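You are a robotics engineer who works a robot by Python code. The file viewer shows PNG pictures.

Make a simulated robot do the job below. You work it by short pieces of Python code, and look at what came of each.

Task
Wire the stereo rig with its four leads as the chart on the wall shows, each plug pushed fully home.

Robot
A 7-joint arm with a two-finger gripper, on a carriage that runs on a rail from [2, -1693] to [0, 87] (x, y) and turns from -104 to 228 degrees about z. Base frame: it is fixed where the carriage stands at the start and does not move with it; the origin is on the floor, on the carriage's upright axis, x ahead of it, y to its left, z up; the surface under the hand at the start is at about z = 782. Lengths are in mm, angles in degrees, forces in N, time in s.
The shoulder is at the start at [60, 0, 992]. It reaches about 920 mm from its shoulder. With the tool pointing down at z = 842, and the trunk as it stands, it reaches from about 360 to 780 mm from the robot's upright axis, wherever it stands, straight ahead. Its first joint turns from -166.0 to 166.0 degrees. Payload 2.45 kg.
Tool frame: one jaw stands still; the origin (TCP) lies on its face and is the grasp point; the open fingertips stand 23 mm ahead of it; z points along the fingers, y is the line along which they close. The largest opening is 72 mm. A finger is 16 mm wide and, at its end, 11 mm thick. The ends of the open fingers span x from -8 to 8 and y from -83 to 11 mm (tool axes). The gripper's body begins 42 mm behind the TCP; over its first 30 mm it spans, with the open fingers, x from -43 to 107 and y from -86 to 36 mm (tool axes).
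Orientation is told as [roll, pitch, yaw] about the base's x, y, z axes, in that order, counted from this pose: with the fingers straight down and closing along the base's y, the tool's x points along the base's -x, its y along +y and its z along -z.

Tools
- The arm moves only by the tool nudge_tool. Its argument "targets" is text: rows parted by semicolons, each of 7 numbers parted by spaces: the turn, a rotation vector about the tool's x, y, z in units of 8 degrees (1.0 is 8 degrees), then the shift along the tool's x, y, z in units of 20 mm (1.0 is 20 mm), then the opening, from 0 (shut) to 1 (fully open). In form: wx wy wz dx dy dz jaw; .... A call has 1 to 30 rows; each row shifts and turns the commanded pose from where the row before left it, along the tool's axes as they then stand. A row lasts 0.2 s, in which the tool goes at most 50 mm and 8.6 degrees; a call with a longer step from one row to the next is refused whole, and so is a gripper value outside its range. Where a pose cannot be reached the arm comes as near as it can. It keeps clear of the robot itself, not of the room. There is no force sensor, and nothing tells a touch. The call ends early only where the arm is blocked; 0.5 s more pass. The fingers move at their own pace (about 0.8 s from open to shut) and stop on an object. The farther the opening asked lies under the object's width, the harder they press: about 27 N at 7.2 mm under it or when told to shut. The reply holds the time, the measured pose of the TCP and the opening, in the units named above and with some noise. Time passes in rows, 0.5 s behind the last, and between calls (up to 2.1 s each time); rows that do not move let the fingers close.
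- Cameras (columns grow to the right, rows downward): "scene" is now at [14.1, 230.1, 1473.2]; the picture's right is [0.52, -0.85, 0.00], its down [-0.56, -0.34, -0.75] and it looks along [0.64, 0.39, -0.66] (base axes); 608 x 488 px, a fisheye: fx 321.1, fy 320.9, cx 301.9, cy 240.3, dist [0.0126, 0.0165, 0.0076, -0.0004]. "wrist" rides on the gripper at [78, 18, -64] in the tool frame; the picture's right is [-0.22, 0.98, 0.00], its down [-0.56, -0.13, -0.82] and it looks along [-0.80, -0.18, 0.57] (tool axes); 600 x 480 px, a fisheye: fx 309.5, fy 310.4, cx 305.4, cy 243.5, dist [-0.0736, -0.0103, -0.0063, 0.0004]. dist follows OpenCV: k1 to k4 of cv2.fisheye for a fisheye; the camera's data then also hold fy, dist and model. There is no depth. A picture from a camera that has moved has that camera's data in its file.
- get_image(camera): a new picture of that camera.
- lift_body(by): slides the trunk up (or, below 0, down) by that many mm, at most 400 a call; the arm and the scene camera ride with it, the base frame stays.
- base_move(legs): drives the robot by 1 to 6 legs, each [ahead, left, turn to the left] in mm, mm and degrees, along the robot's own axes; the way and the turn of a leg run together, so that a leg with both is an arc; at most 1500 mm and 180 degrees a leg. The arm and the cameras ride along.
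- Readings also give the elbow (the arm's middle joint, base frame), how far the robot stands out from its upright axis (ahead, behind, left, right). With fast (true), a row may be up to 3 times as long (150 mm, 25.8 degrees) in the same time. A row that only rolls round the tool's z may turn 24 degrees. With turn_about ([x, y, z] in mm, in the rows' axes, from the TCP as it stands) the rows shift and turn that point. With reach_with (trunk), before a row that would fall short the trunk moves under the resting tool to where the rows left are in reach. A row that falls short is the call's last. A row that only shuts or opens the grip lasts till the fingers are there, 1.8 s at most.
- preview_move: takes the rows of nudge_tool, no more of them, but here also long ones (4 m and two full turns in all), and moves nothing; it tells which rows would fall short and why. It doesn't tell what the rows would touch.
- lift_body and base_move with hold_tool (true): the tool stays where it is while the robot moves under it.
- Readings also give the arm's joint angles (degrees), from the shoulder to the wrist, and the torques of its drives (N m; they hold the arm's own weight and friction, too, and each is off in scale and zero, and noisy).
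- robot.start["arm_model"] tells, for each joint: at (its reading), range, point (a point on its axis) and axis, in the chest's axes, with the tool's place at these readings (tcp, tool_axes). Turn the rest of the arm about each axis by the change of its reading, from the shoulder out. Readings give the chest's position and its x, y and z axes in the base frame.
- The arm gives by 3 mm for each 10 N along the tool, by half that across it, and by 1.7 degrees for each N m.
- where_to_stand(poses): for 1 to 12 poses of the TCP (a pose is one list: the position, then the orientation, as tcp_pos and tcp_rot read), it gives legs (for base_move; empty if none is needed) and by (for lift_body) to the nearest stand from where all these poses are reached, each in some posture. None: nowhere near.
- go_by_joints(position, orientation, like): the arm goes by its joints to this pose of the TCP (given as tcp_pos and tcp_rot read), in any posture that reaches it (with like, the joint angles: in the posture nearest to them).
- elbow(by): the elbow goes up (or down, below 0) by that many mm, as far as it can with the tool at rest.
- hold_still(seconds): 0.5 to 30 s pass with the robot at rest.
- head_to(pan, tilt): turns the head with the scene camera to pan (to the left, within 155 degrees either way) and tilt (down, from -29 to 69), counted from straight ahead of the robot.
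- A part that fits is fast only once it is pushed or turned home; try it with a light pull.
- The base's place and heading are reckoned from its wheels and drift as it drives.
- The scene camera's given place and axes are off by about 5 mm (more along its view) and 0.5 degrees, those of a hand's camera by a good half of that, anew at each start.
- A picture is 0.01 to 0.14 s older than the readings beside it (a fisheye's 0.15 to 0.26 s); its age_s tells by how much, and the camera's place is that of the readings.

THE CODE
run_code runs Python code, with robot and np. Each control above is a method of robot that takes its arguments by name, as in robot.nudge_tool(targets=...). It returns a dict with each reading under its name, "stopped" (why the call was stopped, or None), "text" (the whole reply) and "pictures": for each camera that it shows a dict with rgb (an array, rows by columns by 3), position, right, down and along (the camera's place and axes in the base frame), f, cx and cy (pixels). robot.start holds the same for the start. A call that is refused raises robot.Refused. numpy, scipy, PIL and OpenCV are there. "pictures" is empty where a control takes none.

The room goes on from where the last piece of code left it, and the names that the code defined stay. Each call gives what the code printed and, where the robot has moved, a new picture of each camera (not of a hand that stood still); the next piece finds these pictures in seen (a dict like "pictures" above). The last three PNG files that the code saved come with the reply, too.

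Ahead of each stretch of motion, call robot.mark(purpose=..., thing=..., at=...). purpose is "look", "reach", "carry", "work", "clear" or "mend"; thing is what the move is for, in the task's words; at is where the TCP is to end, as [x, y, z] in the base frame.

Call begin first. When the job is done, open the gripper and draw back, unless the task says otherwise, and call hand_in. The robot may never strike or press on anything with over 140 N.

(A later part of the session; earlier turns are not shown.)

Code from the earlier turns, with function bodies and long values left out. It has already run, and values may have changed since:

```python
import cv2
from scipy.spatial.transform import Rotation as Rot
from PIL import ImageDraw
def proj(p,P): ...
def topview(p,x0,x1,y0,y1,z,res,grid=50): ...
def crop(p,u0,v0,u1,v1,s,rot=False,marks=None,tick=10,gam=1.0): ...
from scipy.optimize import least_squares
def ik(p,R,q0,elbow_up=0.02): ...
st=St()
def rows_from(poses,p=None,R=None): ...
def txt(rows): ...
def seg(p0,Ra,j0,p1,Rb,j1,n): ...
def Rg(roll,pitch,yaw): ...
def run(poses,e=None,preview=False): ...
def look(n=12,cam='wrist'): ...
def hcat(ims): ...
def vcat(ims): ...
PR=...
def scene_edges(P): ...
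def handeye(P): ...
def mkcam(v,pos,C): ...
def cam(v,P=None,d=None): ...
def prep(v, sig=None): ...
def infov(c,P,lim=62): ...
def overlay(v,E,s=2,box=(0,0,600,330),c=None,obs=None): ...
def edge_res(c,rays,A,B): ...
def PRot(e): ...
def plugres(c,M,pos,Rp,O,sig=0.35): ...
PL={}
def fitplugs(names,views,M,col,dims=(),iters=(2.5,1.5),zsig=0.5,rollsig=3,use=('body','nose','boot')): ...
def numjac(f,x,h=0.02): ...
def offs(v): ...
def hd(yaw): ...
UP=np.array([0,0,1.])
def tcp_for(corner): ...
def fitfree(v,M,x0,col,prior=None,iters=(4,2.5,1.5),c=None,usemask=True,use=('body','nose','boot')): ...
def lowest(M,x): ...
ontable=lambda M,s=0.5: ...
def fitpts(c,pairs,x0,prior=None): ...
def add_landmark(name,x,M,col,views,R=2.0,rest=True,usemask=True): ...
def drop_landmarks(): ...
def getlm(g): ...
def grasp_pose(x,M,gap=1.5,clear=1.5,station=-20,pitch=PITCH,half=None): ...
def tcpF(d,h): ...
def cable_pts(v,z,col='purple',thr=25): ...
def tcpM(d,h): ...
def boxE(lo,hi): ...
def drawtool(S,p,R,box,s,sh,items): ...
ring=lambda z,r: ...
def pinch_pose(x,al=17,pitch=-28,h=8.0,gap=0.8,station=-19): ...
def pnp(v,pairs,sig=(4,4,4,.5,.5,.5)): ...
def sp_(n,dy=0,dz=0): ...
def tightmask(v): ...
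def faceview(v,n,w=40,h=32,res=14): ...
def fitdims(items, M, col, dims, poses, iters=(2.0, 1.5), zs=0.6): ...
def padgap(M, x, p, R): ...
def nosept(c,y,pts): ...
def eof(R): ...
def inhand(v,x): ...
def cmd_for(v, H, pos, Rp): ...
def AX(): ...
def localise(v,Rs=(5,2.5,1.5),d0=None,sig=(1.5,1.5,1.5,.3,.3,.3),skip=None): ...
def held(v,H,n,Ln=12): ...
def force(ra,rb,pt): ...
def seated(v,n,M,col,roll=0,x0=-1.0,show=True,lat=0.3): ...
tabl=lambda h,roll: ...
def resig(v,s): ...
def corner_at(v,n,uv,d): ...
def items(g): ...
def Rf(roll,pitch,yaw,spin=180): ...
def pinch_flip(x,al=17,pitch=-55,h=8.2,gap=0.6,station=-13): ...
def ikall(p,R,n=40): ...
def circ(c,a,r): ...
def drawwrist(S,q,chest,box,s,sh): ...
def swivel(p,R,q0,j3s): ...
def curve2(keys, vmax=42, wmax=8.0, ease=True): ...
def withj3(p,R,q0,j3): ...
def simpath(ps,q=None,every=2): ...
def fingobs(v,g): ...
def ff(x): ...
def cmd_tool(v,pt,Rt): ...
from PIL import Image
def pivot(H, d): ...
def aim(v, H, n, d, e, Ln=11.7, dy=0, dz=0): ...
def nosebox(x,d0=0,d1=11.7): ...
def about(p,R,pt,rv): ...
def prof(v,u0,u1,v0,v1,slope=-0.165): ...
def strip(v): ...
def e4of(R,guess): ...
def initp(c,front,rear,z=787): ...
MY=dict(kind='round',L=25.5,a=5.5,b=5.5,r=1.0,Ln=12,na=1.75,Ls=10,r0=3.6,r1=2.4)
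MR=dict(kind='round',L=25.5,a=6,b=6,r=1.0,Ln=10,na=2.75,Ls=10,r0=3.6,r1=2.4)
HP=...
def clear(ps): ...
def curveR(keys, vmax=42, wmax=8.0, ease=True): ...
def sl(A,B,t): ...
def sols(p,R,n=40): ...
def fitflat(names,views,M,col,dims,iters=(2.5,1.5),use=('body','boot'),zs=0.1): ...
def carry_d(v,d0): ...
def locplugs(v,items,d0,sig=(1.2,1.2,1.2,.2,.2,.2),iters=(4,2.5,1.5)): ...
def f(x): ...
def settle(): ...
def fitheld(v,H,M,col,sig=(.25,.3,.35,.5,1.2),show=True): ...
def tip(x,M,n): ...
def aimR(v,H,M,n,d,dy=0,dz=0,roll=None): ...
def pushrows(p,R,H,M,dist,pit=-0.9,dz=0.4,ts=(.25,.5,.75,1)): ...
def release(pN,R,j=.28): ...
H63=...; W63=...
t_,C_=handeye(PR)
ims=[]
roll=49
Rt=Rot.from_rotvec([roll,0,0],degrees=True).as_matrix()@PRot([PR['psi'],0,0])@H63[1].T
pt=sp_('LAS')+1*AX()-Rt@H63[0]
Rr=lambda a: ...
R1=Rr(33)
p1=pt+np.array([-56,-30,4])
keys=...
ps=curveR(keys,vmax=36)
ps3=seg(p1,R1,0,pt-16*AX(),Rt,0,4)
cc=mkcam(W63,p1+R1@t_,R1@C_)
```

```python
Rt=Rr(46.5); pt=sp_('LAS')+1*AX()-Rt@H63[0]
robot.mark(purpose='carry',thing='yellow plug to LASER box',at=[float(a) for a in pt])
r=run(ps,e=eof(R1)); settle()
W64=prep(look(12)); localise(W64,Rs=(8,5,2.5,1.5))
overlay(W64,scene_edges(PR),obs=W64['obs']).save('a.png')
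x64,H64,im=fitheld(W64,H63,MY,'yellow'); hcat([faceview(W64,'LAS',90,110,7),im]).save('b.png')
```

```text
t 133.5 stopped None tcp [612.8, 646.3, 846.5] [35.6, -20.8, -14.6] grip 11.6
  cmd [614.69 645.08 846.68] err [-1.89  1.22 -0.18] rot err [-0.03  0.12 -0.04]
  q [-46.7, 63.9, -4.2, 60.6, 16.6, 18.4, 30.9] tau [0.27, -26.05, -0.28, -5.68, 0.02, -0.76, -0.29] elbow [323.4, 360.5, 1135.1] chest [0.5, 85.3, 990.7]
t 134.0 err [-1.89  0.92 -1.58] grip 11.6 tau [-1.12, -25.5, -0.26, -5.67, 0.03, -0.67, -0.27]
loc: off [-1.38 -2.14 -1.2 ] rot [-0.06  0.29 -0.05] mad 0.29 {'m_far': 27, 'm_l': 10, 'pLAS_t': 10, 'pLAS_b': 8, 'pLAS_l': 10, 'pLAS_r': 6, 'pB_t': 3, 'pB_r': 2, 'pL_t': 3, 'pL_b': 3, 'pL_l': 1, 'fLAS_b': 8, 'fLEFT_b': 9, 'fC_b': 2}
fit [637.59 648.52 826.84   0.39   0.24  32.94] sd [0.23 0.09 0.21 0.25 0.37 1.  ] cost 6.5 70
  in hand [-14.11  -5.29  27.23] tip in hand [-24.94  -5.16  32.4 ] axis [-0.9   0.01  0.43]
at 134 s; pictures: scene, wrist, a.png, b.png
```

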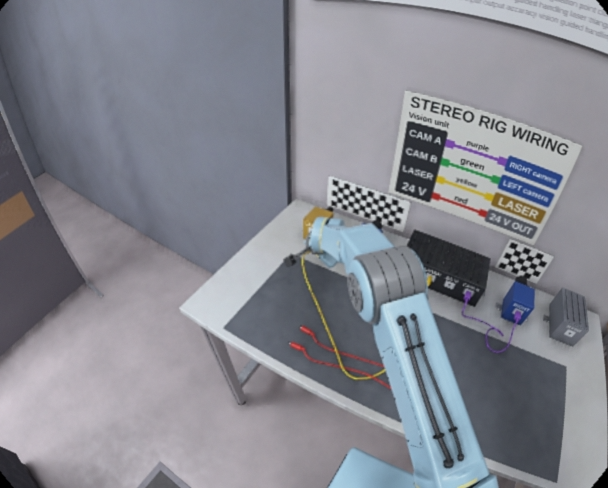

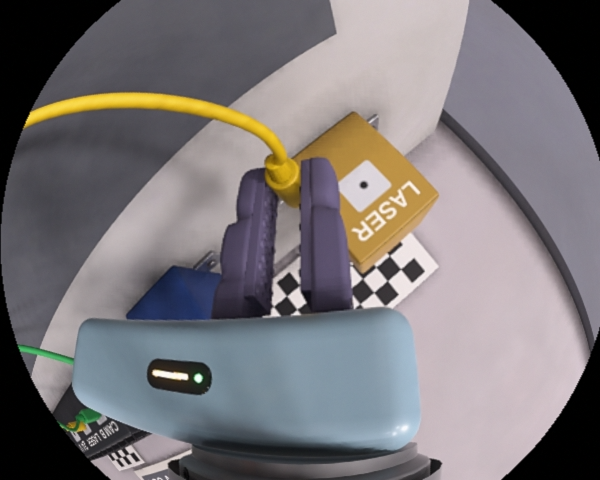

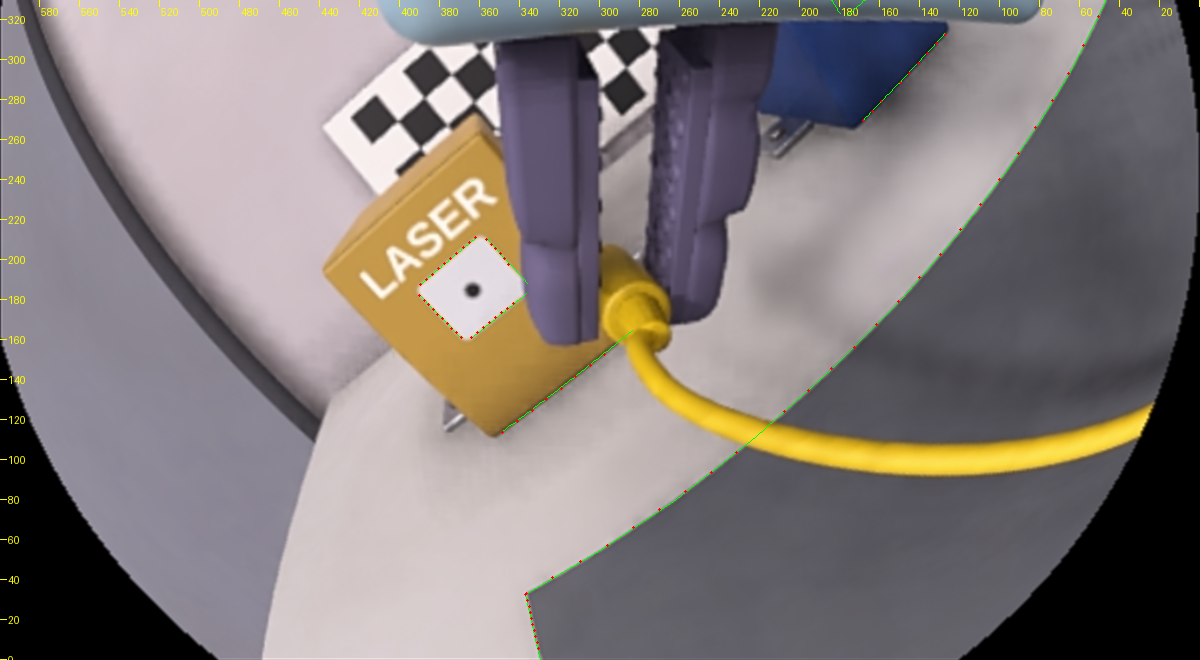

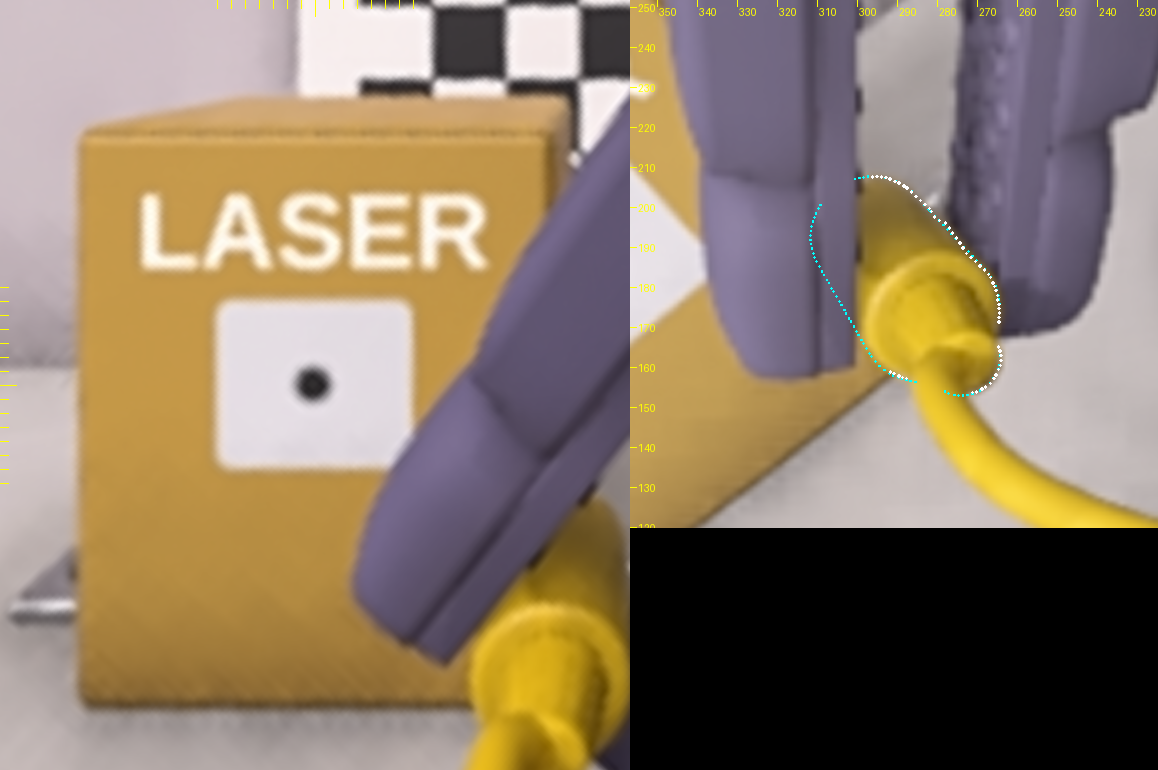

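```python
p2,R2=aimR(W64,H64,MY,'LAS',-4.5,dy=0.1,dz=0.05,roll=13.5); print(p2,eof(R2))
ps=curveR([(st.p,st.R,0),(p2-12*AX()+[0,-3,0.5],sl(st.R,R2,.9),0),(p2,R2,0)],vmax=18); simpath(ps,every=1)
r=run(ps,e=eof(R2)); rfree=settle()
W65=prep(look(12)); localise(W65,d0=W64,Rs=(6,4,2.5,1.5),skip=tuple(k for k in scene_edges(PR) if k[:2] in ('pB','pL','p2','pA','pR','pO','fC','fR','fO') and not k.startswith('pLAS')))
x65,H65,im=fitheld(W65,H64,MY,'yellow'); tip(x65,MY,'LAS')
overlay(W65,scene_edges(PR),obs=W65['obs']).save('a.png')
hcat([faceview(W65,'LAS',90,110,7),im]).save('b.png')
```

```text
[654.5  678.06 844.64] [ 46.5  -25.31  -0.4 ]
0 [618. 652. 846.] [-45.  65.  -2.  59.  18.  17.  30.] 0.0 elbow [ 331.  355. 1129.] a6z -0.08
1 [626. 663. 846.] [-43.  67.   3.  56.  19.  14.  29.] 0.0 elbow [ 343.  348. 1117.] a6z 0.01
2 [636. 672. 845.] [-41.  69.   8.  53.  19.  13.  27.] 0.0 elbow [ 354.  343. 1101.] a6z 0.08
3 [648. 677. 845.] [-39.  72.  10.  48.  19.  14.  26.] 0.0 elbow [ 362.  341. 1084.] a6z 0.13
4 [655. 678. 845.] [-39.  73.  10.  46.  19.  15.  25.] 0.0 elbow [ 364.  341. 1076.] a6z 0.15
t 135.4 stopped None tcp [653.4, 678.1, 843.4] [49.0, -17.1, -19.2] grip 11.6
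  cmd [654.5  678.06 844.64] err [-1.1   0.04 -1.24] rot err [-0.33  0.13  0.02]
  q [-39.5, 72.5, 9.4, 46.3, 19.3, 15.2, 25.6] tau [-1.2, -26.35, 1.04, -6.43, 0.09, -0.58, -0.21] elbow [366.2, 340.8, 1077.3] chest [0.6, 85.1, 990.7]
t 136.0 err [-1.2   0.14 -1.44] grip 11.6 tau [-1.14, -26.94, 1.02, -6.03, 0.15, -0.61, -0.21]
loc: off [-2.16 -2.72 -1.17] rot [-0.23  0.57 -0.15] mad 0.06 {'m_far': 26, 'm_l': 11, 'pLAS_r': 4, 'fLAS_b': 9}
fit [676.64 684.93 826.59  -0.24   0.04  46.27] sd [0.24 0.1  0.22 0.38 0.58 1.  ] cost 5.2 49
  in hand [-14.08  -5.24  27.24] tip in hand [-24.94  -5.11  32.34] axis [-0.91  0.01  0.42]
tip - hole [-5.38 -0.56  0.19] yaw,pitch [-0.24  0.04]
at 136 s; pictures: scene, wrist, a.png, b.png
```

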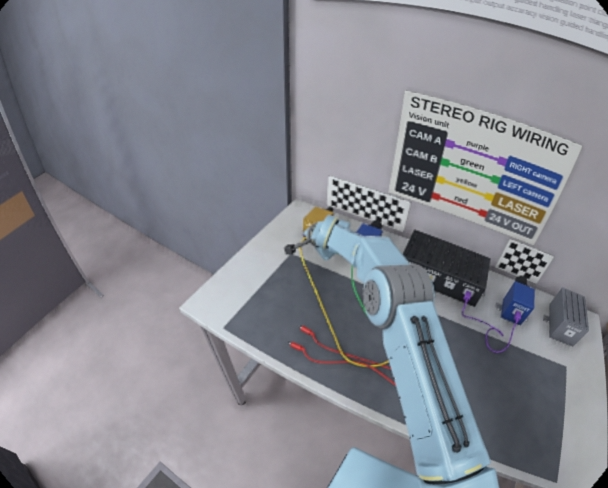

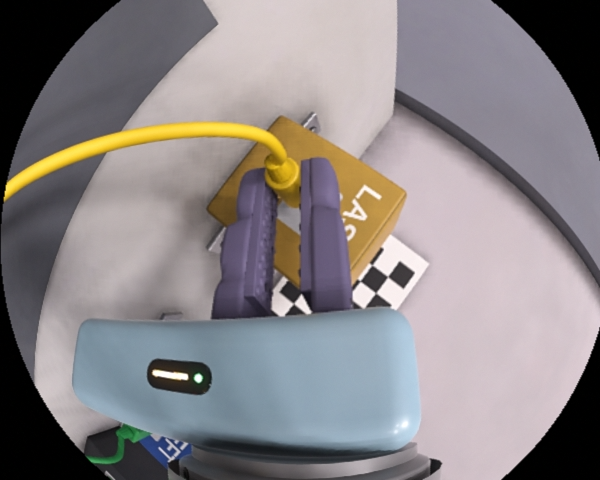

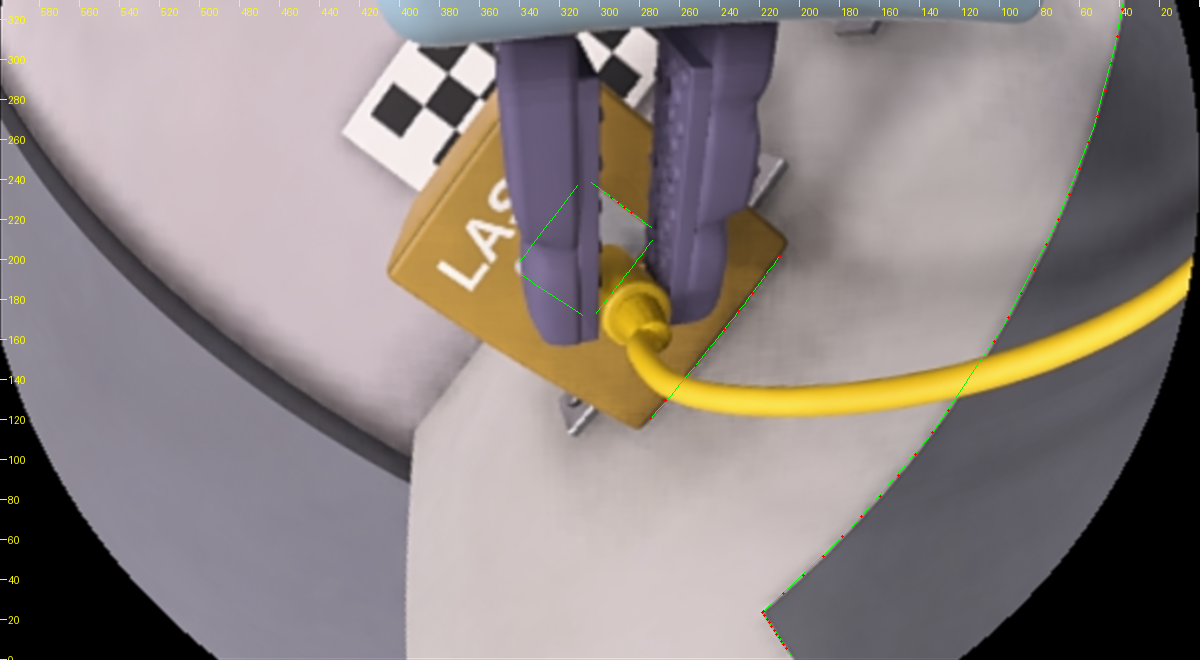

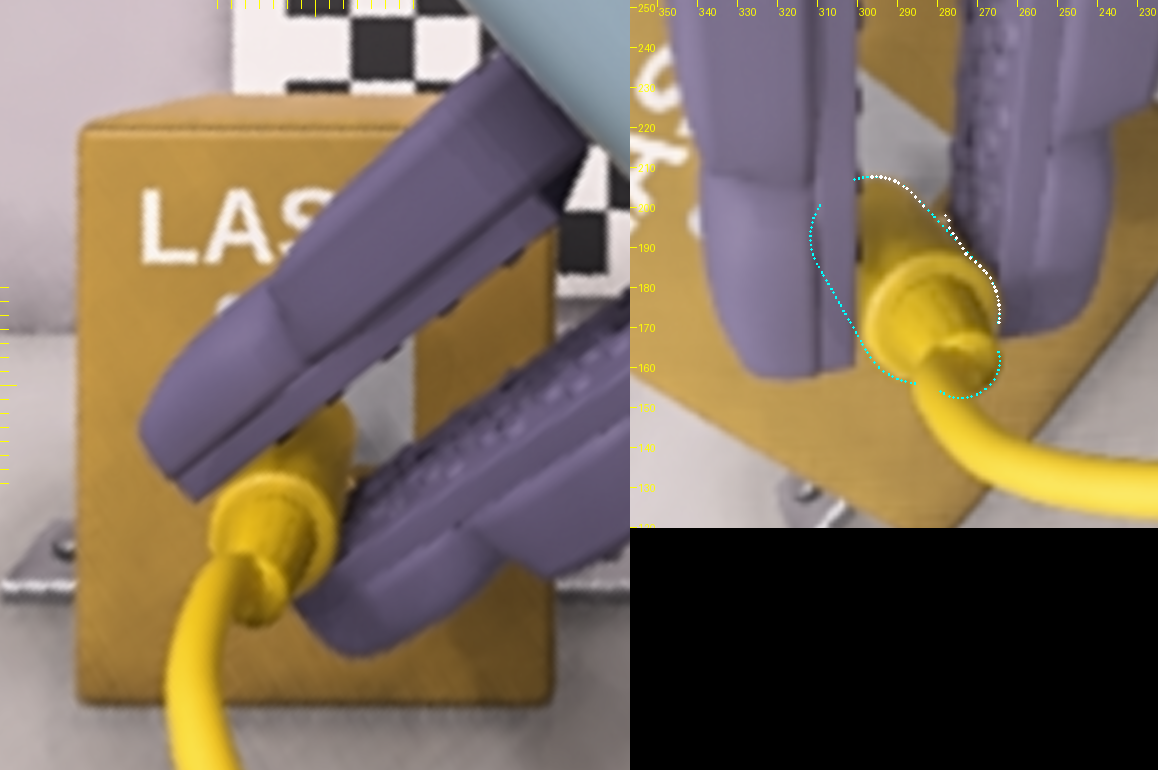

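```python
from scipy.ndimage import gaussian_filter, binary_dilation
def facepts(n,w,h0,h1,res):
    ys,zs=np.meshgrid(np.arange(w,-w,-1/res),np.arange(h1,h0,-1/res)); o=sp_(n); ey=sp_(n,1)-o
    return o+ys[...,None]*ey+zs[...,None]*UP
def samp(v,c,X,img=None):
    U=proj(c,X.reshape(-1,3)).reshape(X.shape[:-1]+(2,)).astype(np.float32)
    return cv2.remap(np.asarray(v['rgb'] if img is None else img,np.float32),U[...,0],U[...,1],cv2.INTER_CUBIC),U
def occl(v):
    m=np.zeros((480,600),np.uint8)
    for poly in ([(298,155),(330,155),(342,190),(356,320),(298,320)],[(279,160),(250,164),(235,180),(210,320),(279,320)],[(258,100),(305,100),(305,212),(283,212),(258,180)]): cv2.fillPoly(m,[np.array(poly)],1)
    m[305:]=1; return m
def facematch(v,v0,n,w=31,h0=-43,h1=33):
    X=facepts(n,w,h0,h1,3); feat=lambda I: gaussian_filter(I[...,2]/(I[...,0]+1),1.5)
    I0,U0=samp(v0,cam(v0),X); F0=feat(I0)
    ok=lambda vv,U: ~binary_dilation(occl(vv)[U[...,1].round().astype(int).clip(0,479),U[...,0].round().astype(int).clip(0,599)]>0,iterations=3)
    I1,U1=samp(v,cam(v),X); m=ok(v0,U0)&ok(v,U1); d0=v['d'].copy(); E=scene_edges(PR)
    def f(x):
        c=cam(v,d=x[:6]); F1=feat(samp(v,c,X)[0]); res=[(x[:6]-d0)/np.array([1,1,1,.25,.25,.25]),(F1*x[6]+x[7]-F0)[m][::5]/0.1]
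        for k,ry in v['rays'].items(): res.append(edge_res(c,ry,*E[k])/(0.5*np.sqrt(max(1,len(ry)/3))))
        return np.concatenate(res)
    s=least_squares(f,np.r_[d0,1,0],diff_step=None,jac=lambda x:np.array([(f(x+e)-f(x-e))/(2*e.sum()) for e in np.diag([.1,.1,.1,.04,.04,.04,.01,.01])]).T,max_nfev=20)
    v['d']=s.x[:6]; print('facematch shift',s.x[:6]-d0,'off',offs(v),'cost',round(2*s.cost,1))
    F1=feat(samp(v,cam(v),X)[0])*s.x[6]+s.x[7]
    return Image.fromarray((np.dstack([F0,F1,F1])*220*np.where(m,1,.4)[...,None]).clip(0,255).astype(np.uint8)).resize((F0.shape[1]*3,F0.shape[0]*3))
im=facematch(W65,W64,'LAS')
# hole centre in the reference view
X=facepts('LAS',5,-5,5,8); I=samp(W64,cam(W64),X)[0].mean(2); w_=np.clip(np.percentile(I,70)-I-20,0,None); print('hole in ref',(X*w_[...,None]).sum((0,1))/w_.sum()-sp_('LAS'))
xp=held(W65,H64,'LAS',12)
hcat([im,crop(W64,250,140,320,220,7,rot=True),crop(W65,250,140,320,220,7,rot=True)]).save('a.png')
```

```text
facematch shift [ 0.55  0.39 -0.83 -0.16 -0.06 -0.22] off [-1.61 -2.33 -2.  ] cost 46.8
hole in ref [-0.    0.33  0.13]
pred [677.27 685.14 825.73  -0.23   0.21  46.11] tip-sock [-4.75 -0.36 -0.71]
at 136 s; pictures: a.png
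```

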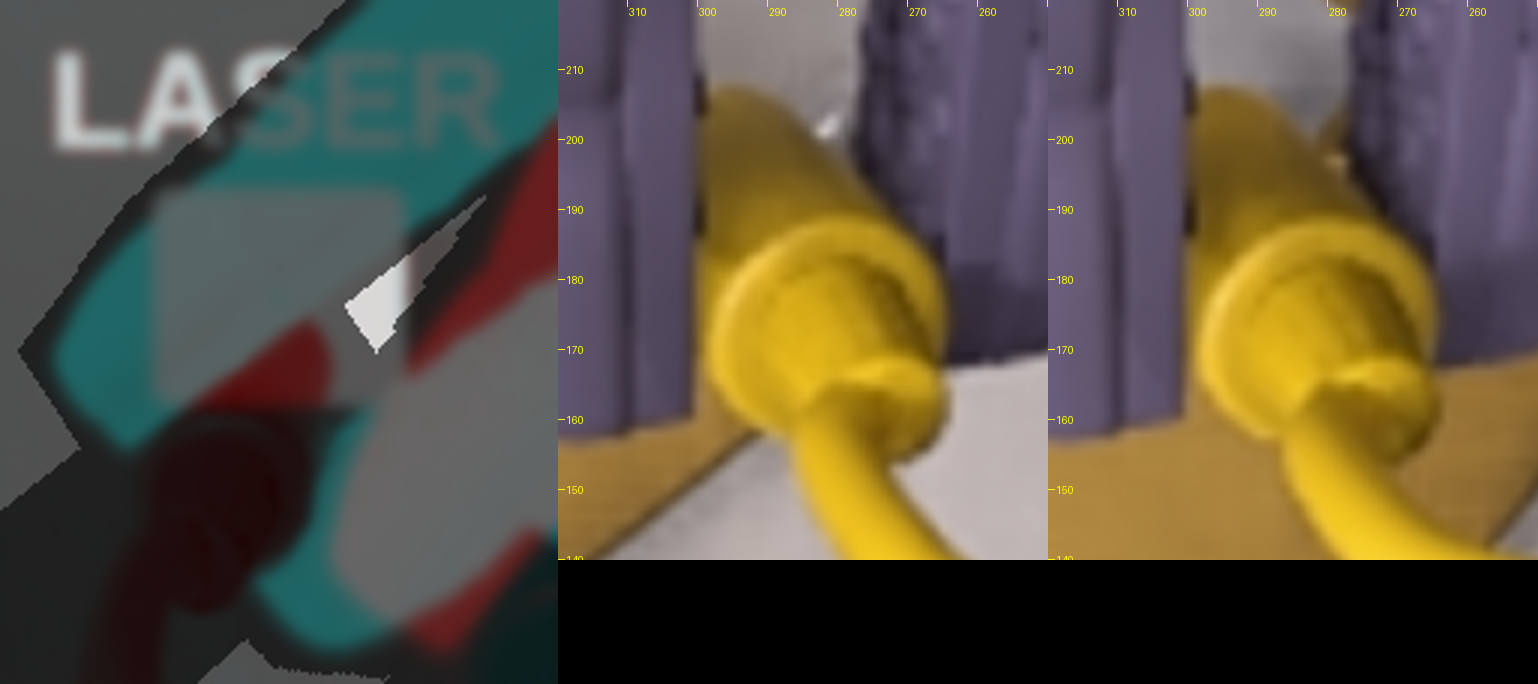

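```python
p3=st.p+9.8*AX()+np.array([0,0.55,0.8])
robot.mark(purpose='work',thing='yellow plug into LASER box',at=[float(a) for a in p3+8*AX()])
r=run([(p3-7.5*AX(),R2,0),(p3-5*AX(),R2,0),(p3-2.5*AX(),R2,0),(p3,R2,0)]); r=settle()
SK=W65['skip']
W66=prep(look(12)); localise(W66,d0=W65,Rs=(6,4,2.5,1.5),sig=(3,1.5,1.5,.4,.4,.4),skip=SK); im=facematch(W66,W64,'LAS')
held(W66,H64,'LAS',12); force(rfree,r,sp_('LAS'))
hcat([im,crop(W65,250,140,320,240,6,rot=True),crop(W66,250,140,320,240,6,rot=True)]).save('a.png')
```

```text
t 137.0 stopped None tcp [661.2, 679.5, 844.6] [48.9, -16.9, -19.2] grip 11.6
  cmd [664.3  678.63 845.44] err [-3.1   0.87 -0.84] rot err [-0.36  0.35 -0.  ]
  q [-39.7, 74.1, 8.2, 42.1, 18.5, 18.4, 25.7] tau [1.23, -26.86, 0.31, -6.97, 0.03, -1.06, -0.26] elbow [363.7, 344.2, 1067.1] chest [0.4, 85.1, 990.7]
t 137.5 err [-3.1   0.87 -0.84] grip 11.6 tau [1.57, -26.94, 0.55, -6.9, 0.06, -1.15, -0.21]
loc: off [-3.41 -2.4  -0.98] rot [-0.21  0.77 -0.07] mad 0.09 {'m_far': 26, 'm_l': 5, 'pLAS_b': 2, 'pLAS_r': 4, 'fLAS_b': 9}
facematch shift [ 0.36  0.34 -0.81 -0.12 -0.08 -0.18] off [-3.05 -2.06 -1.79] cost 122.2
pred [685.55 686.04 826.67  -0.11   0.39  46.17] tip-sock [3.53 0.57 0.2 ]
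force by the arm [ 4.1   0.42 -0.47] sd [1.12 1.26 0.78] res [ 1.01  0.32  1.5  -0.41  0.25  0.1   0.62]
at 137 s; pictures: scene, wrist, a.png
```

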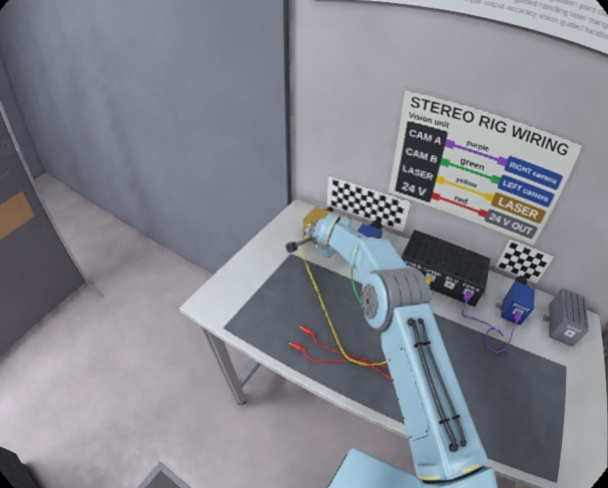

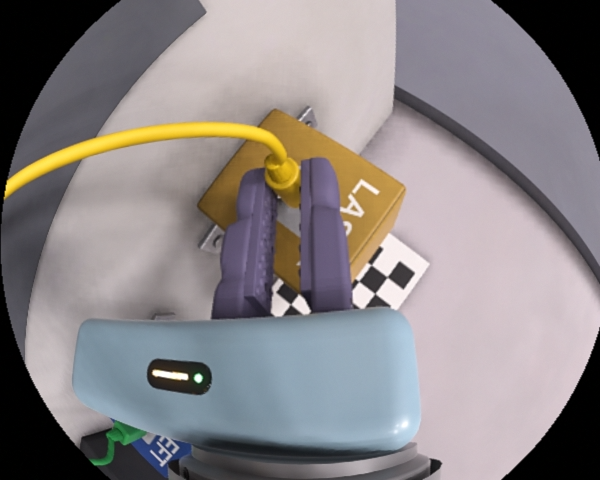

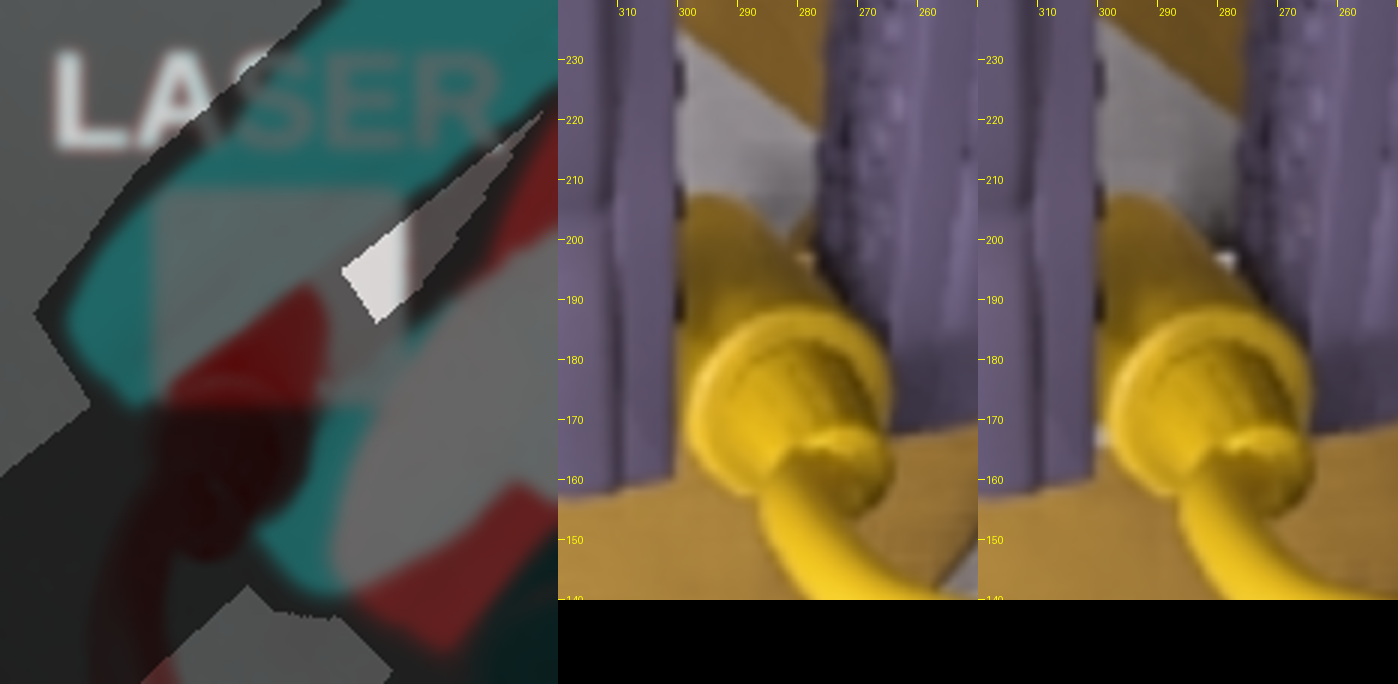

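```python
def pushrows(p,R,H,M,dist,pit=-0.9,dz=0.4,ts=(.25,.5,.75,1),lat=np.zeros(3)):
    out=[]; ay=R[:,1]; up=np.cross(AX(),ay)
    for t in ts:
        pp=p+dist*t*AX()+dz*t*up+lat*min(1,2*t); tp=pp+R@(H[0]+H[1][:,0]*M['Ln']*.3); out.append(about(pp,R,tp,ay*pit*t)+(0,))
    return out
ps=pushrows(p3,R2,H64,MY,14.0,pit=-1.1,dz=0.4,ts=(.22,.44,.66,.85,1),lat=np.array([0,-0.2,0])); print(run(ps,preview=True)); r=run(ps); r=settle()
W67=prep(look(12)); W67['rd']=dict(W67['rd']); localise(W67,d0=W66,Rs=(10,6,4,2.5,1.5),sig=(3,1.5,1.5,.6,.6,.6),skip=SK); im=facematch(W67,W64,'LAS')
held(W67,H64,'LAS',12); force(rfree,r,sp_('LAS'))
hcat([im,crop(W66,250,140,320,240,6,rot=True),crop(W67,250,140,320,240,6,rot=True)]).save('a.png')
```

```text
every row is in reach
t 138.7 stopped None tcp [670.9, 679.0, 845.7] [49.0, -17.4, -19.8] grip 11.6
  cmd [677.95 678.55 845.35] err [-7.05  0.45  0.35] rot err [-0.42  0.61  0.22]
  q [-40.1, 76.1, 6.3, 37.6, 17.8, 21.0, 26.6] tau [6.56, -28.64, -0.78, -8.73, -0.21, -2.5, -0.38] elbow [365.8, 344.0, 1050.5] chest [-0.3, 85.1, 990.4]
t 139.2 err [-7.05  0.45  0.35] grip 11.6 tau [7.02, -28.51, -1.03, -8.9, -0.2, -2.71, -0.37]
loc: off [-7.62 -1.9  -1.97] rot [-0.39  0.65  0.01] mad 0.09 {'m_far': 23, 'pLAS_r': 3, 'fLAS_b': 8}
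facematch shift [-0.04  0.07 -0.14  0.12 -0.08  0.08] off [-7.66 -1.83 -2.12] cost 250.7
pred [694.92 686.02 826.63  -0.57  -0.48  46.23] tip-sock [12.9   0.45  0.34]
force by the arm [14.76  2.54 -0.65] sd [1.11 1.26 0.76] res [ 1.78  0.02  2.7   0.45  0.52 -0.1  -0.86]
at 139 s; pictures: scene, wrist, a.png
```

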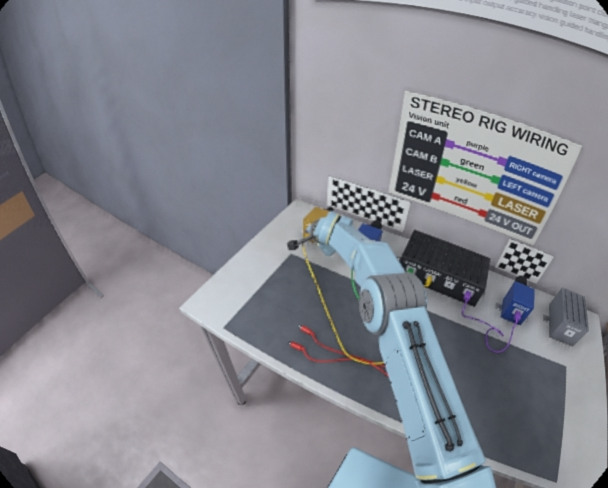

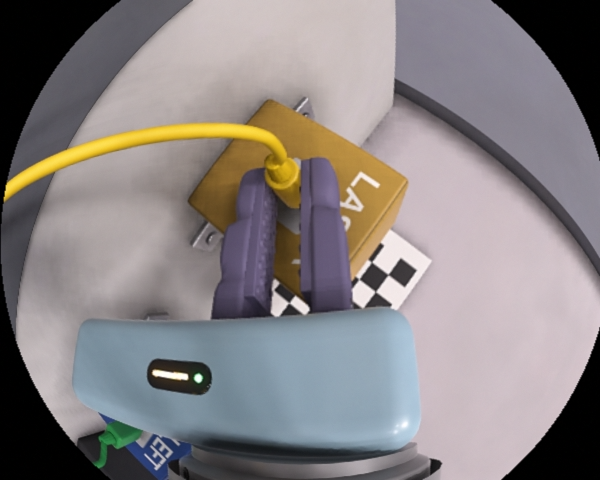

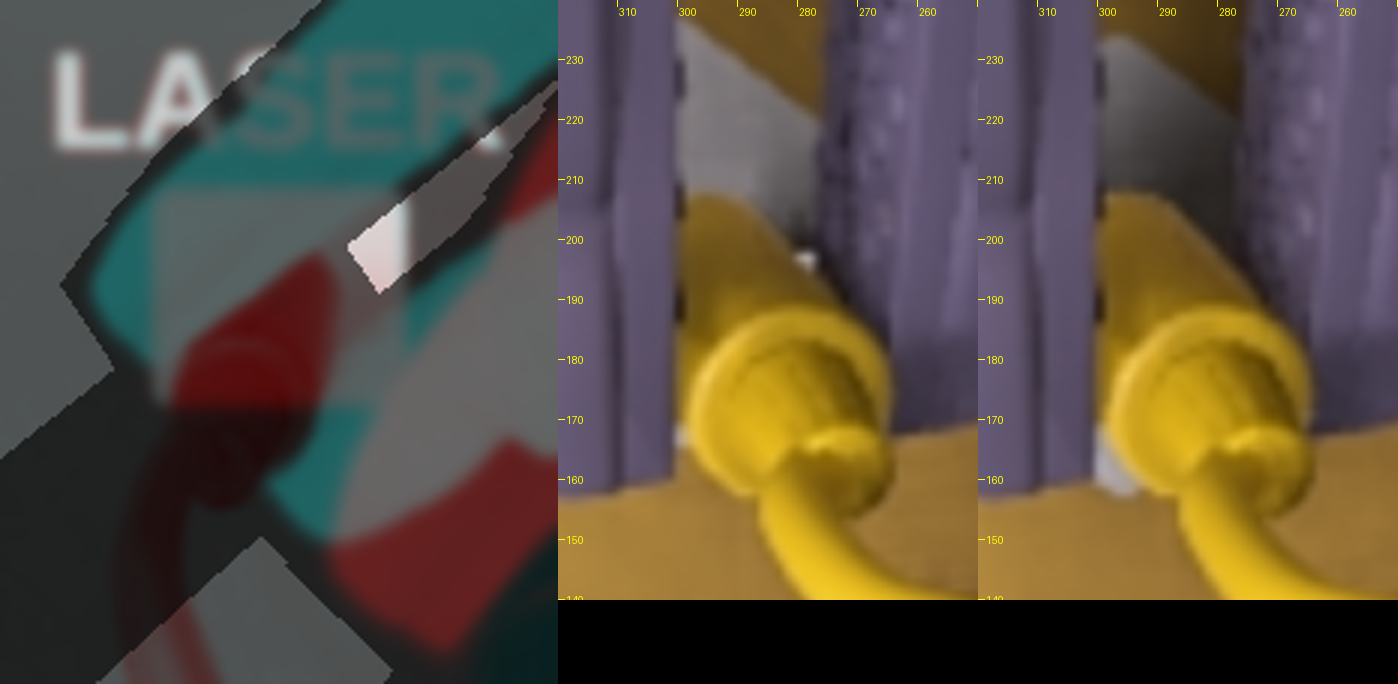

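```python
pN=np.array([672.0,678.6,845.4])
robot.mark(purpose='work',thing='light pull on yellow plug in LASER box',at=[float(a) for a in pN-3*AX()])
r=run([(pN,R2,0),(pN-3.3*AX(),R2,0)]); r=settle()
W68=prep(look(12)); localise(W68,d0=W65,Rs=(10,6,4,2.5,1.5),sig=(3,1.5,1.5,.6,.6,.6),skip=SK); im=facematch(W68,W64,'LAS')
held(W68,H64,'LAS',12); force(rfree,r,sp_('LAS'))
hcat([crop(W67,250,140,320,240,6,rot=True),crop(W68,250,140,320,240,6,rot=True)]).save('a.png')
S=look(10,'scene'); topview(S,250,720,50,750,783,1.6).save('s.png')
```

```text
t 139.8 stopped None tcp [671.3, 678.5, 844.7] [49.6, -17.2, -19.4] grip 11.6
  cmd [668.7  678.59 845.4 ] err [ 2.6  -0.09 -0.7 ] rot err [ 0.18 -0.15  0.  ]
  q [-39.3, 75.5, 8.4, 39.2, 18.2, 19.5, 24.8] tau [-3.1, -25.46, 1.68, -5.11, 0.31, 0.57, -0.05] elbow [368.5, 341.9, 1056.9] chest [-0.7, 84.6, 991.1]
t 140.3 err [ 2.6   0.01 -0.7 ] grip 11.6 tau [-5.49, -26.24, 1.73, -4.42, 0.36, 0.58, -0.07]
loc: off [ 1.59 -2.46 -1.87] rot [ 0.11 -0.01 -0.29] mad 0.1 {'m_far': 23, 'pLAS_r': 3, 'fLAS_b': 8}
facematch shift [ 0.01  0.09 -0.46  0.07 -0.24  0.06] off [ 1.59 -2.36 -2.33] cost 256.7
pred [694.87 685.85 826.57  -0.1   -0.54  46.68] tip-sock [12.85  0.39  0.3 ]
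force by the arm [-8.51 -2.35  0.74] sd [1.11 1.27 0.76] res [-1.43  0.02 -2.34 -0.51  0.11  0.07  1.22]
at 140 s; pictures: scene, wrist, a.png, s.png
```

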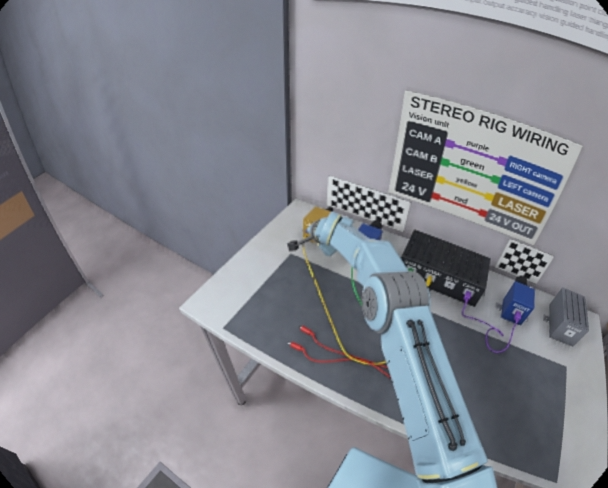

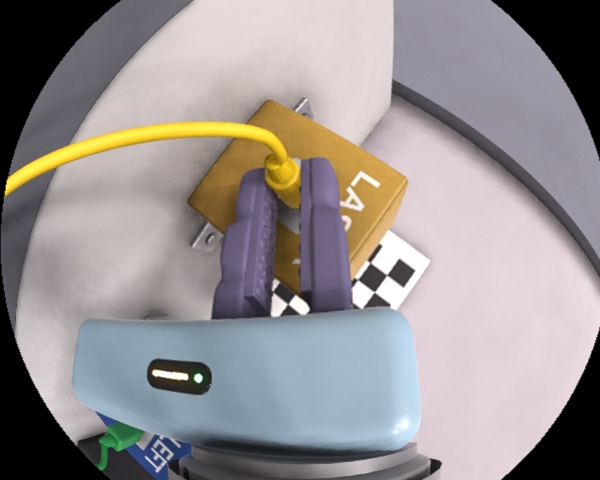

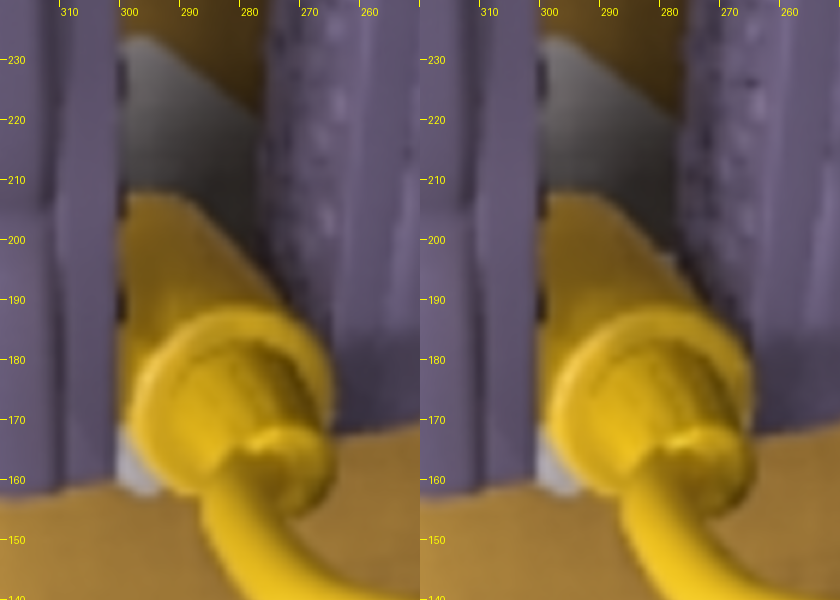

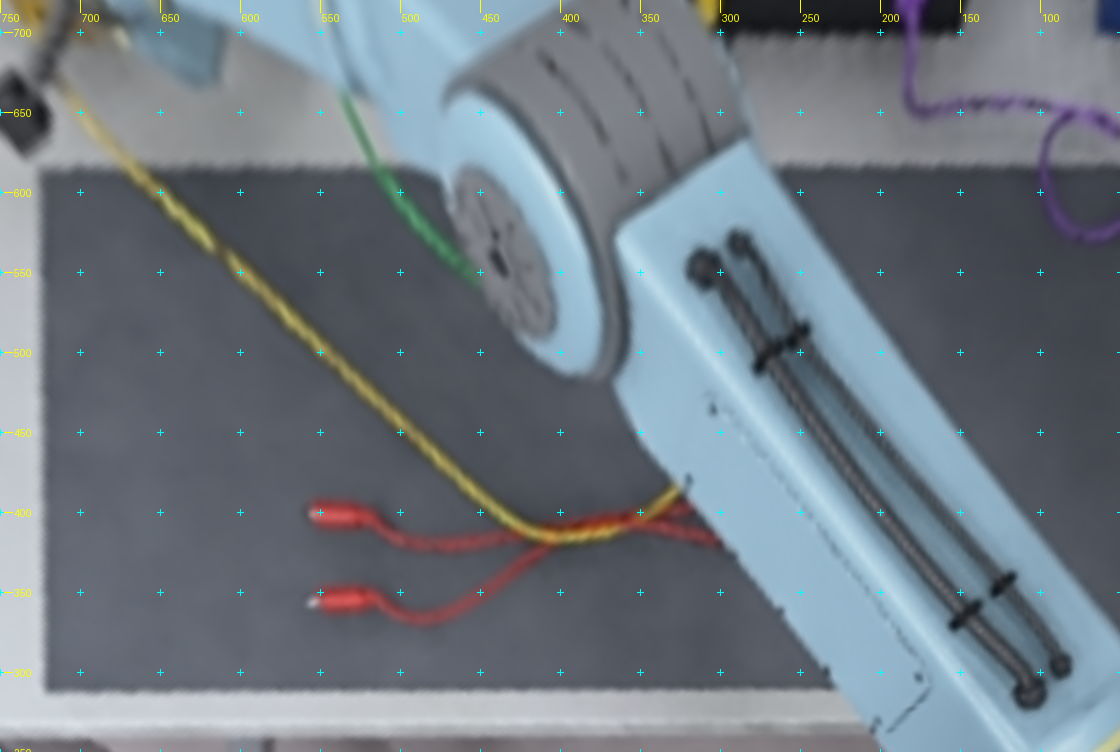

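```python
rel=release(pN,R2); pw=rel[-1][0]
pgt,eR=grasp_pose(PL['R2'],MR,gap=0.9,clear=1.2,station=-22,pitch=-18); RR=Rg(*eR); FR,LR=hd(eR[2])
pgR=pgt+np.array([0.3,1.7,0.8]); preR=pgR+36*UP+8*FR+1*LR
ps2=curveR([(pw,R2,.28),(pw+[-20,-12,26],sl(R2,RR,.10),.29),(np.array([500,590,895.]),sl(R2,RR,.62),.3),(preR+[30,10,26],sl(R2,RR,.95),.31),(preR,RR,.31)])
print(len(ps2)); clear(ps2); simpath(ps2,every=1); print(run(rel+ps2,preview=True))
```

```text
15
min z [829. 843. 848. 851. 855. 858. 860. 862. 864. 863. 861. 856. 848. 831. 819.]
max x below 875 [677. 664. 649. 633. 616. 597. 577. 555. 530. 502. 473. 441. 407. 373. 361.]
0 [658. 666. 868.] [-37.  70.  12.  47.  17.  18.  20.] 0.0 elbow [ 370.  328. 1095.] a6z 0.16
1 [643. 657. 882.] [-35.  67.  16.  53.  14.  19.  13.] 0.0 elbow [ 372.  312. 1120.] a6z 0.16
2 [626. 648. 886.] [-32.  64.  20.  59.  11.  19.   6.] 0.0 elbow [ 375.  297. 1137.] a6z 0.15
3 [607. 639. 889.] [-30.  62.  23.  63.   8.  20.   0.] 0.0 elbow [ 376.  285. 1152.] a6z 0.14
4 [588. 629. 891.] [-29.  60.  25.  68.   5.  21.  -5.] 0.0 elbow [ 375.  274. 1166.] a6z 0.11
5 [568. 620. 893.] [-27.  58.  27.  72.   2.  23. -10.] 0.0 elbow [ 373.  266. 1179.] a6z 0.08
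6 [547. 610. 894.] [-27.  56.  28.  76.  -1.  24. -14.] 0.0 elbow [ 368.  259. 1193.] a6z 0.04
7 [523. 600. 895.] [-26.  53.  29.  80.  -4.  25. -18.] 0.0 elbow [ 362.  253. 1207.] a6z -0.0
8 [497. 589. 895.] [-26.  51.  29.  85.  -7.  26. -22.] 0.0 elbow [ 353.  249. 1222.] a6z -0.05
9 [469. 578. 893.] [-27.  48.  29.  90.  -9.  26. -25.] 0.0 elbow [ 342.  247. 1237.] a6z -0.11
10 [440. 566. 889.] [-28.  46.  29.  95. -12.  25. -27.] 0.0 elbow [ 330.  247. 1250.] a6z -0.16
11 [408. 555. 883.] [-29.  44.  29. 100. -15.  25. -29.] 0.0 elbow [ 317.  250. 1261.] a6z -0.22
12 [374. 543. 874.] [-32.  42.  27. 105. -17.  23. -30.] 0.0 elbow [ 301.  256. 1272.] a6z -0.28
13 [341. 531. 856.] [-36.  41.  24. 111. -19.  19. -29.] 0.0 elbow [ 286.  269. 1276.] a6z -0.33
14 [329. 527. 843.] [-38.  41.  23. 113. -20.  17. -28.] 0.0 elbow [ 282.  278. 1274.] a6z -0.35
every row is in reach
at 140 s; pictures: scene, wrist
```

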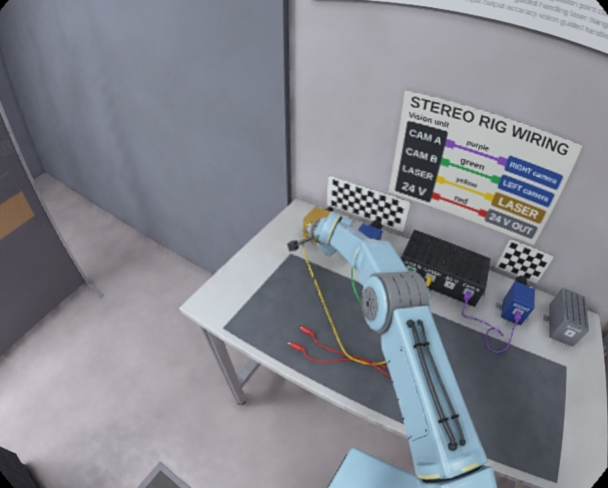

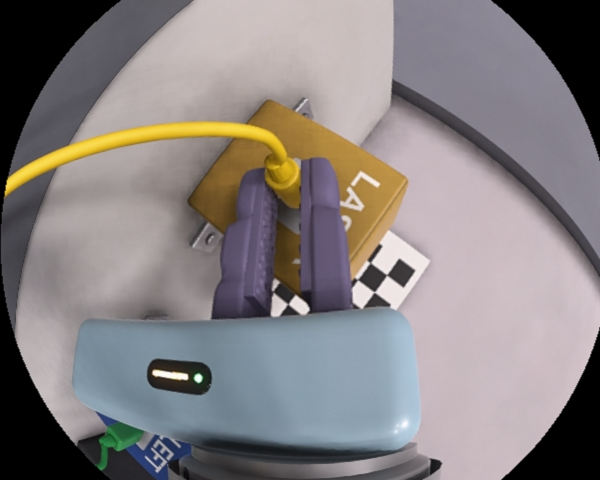

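```python
robot.mark(purpose='clear',thing='yellow plug in LASER box',at=[float(a) for a in pw])
r=run(rel+ps2[:2])
W69=prep(look(8))
robot.mark(purpose='reach',thing='near red plug',at=[float(a) for a in pgR])
r=run(ps2[2:],e=eR); settle()
W70=prep(look(12)); localise(W70,Rs=(8,5,2.5,1.5))
for n in ('R1','R2'):
    x,O=fitfree(W70,MR,PL[n],'red',lambda y:np.r_[(y[2]-787.2)/.15,y[4]/.3,y[5]],iters=(8,6,4,2),use=('body','boot')); print(x-PL[n]); PL[n]=x
fitflat(['R1','R2'],[W70],MR,'red',('L','a','Ls','r0','r1')).save('b.png')
crop(W69,200,60,420,260,4,rot=True,gam=.8).save('a.png')
S=look(10,'scene'); topview(S,250,720,50,750,783,1.6).save('s.png')
```

```text
t 142.2 stopped None tcp [642.0, 657.0, 880.6] [45.4, -21.6, -7.8] grip 20.9
  cmd [642.8  656.96 882.22] err [-0.8   0.04 -1.62] rot err [0.01 0.17 0.01]
  q [-34.5, 66.2, 16.5, 54.1, 14.3, 18.7, 12.8] tau [-1.34, -25.2, 1.47, -6.53, 0.2, -0.46, -0.15] elbow [370.9, 314.5, 1122.0] chest [-0.7, 85.9, 990.6]
t 145.3 stopped None tcp [328.4, 526.8, 842.8] [0.3, -18.0, 91.6] grip 21.7
  cmd [329.27 527.38 843.02] err [-0.87 -0.58 -0.22] rot err [-0.01  0.29 -0.26]
  q [-38.2, 41.1, 22.9, 112.8, -19.3, 16.8, -27.7] tau [-1.88, -17.6, 2.5, -3.67, -0.05, -0.26, -0.31] elbow [284.2, 275.6, 1269.7] chest [-0.5, 85.9, 990.6]
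t 145.8 err [-1.97  1.52  0.38] grip 21.7 tau [-0.78, -17.45, 2.23, -3.6, 0.03, -0.35, -0.23]
loc: off [ 0.35 -1.34 -0.37] rot [ 0.18  0.29 -0.13] mad 0.12 {'m_near': 25, 'm_far': 26, 'm_l': 17, 'pLAS_t': 6, 'pLAS_b': 6, 'pLAS_l': 1, 'pLAS_r': 6, 'fLAS_b': 10}
fit [393.95 541.8  787.19  86.9   -0.18  -0.  ] sd [0.15 0.22 0.14 0.36 0.29 1.  ] cost 14.0 122
[ 3.83 -0.65  0.02  5.08 -1.38 -0.  ]
fit [339.89 538.33 787.22  94.4   -0.22   0.  ] sd [0.09 0.2  0.14 0.25 0.29 1.  ] cost 16.1 130
[ 3.09 -1.12  0.31  2.45  1.16  0.  ]
{'R1': array([394.13, 542.33, 787.17,  86.18,   0.  ,   0.  ]), 'R2': array([339.87, 539.18, 787.18,  94.1 ,   0.  ,   0.  ])} {'L': 26.7, 'a': 6.32, 'Ls': 10.16, 'r0': 4.39, 'r1': 2.84} cost 5.9 244
at 146 s; pictures: scene, wrist, b.png, a.png, s.png
```

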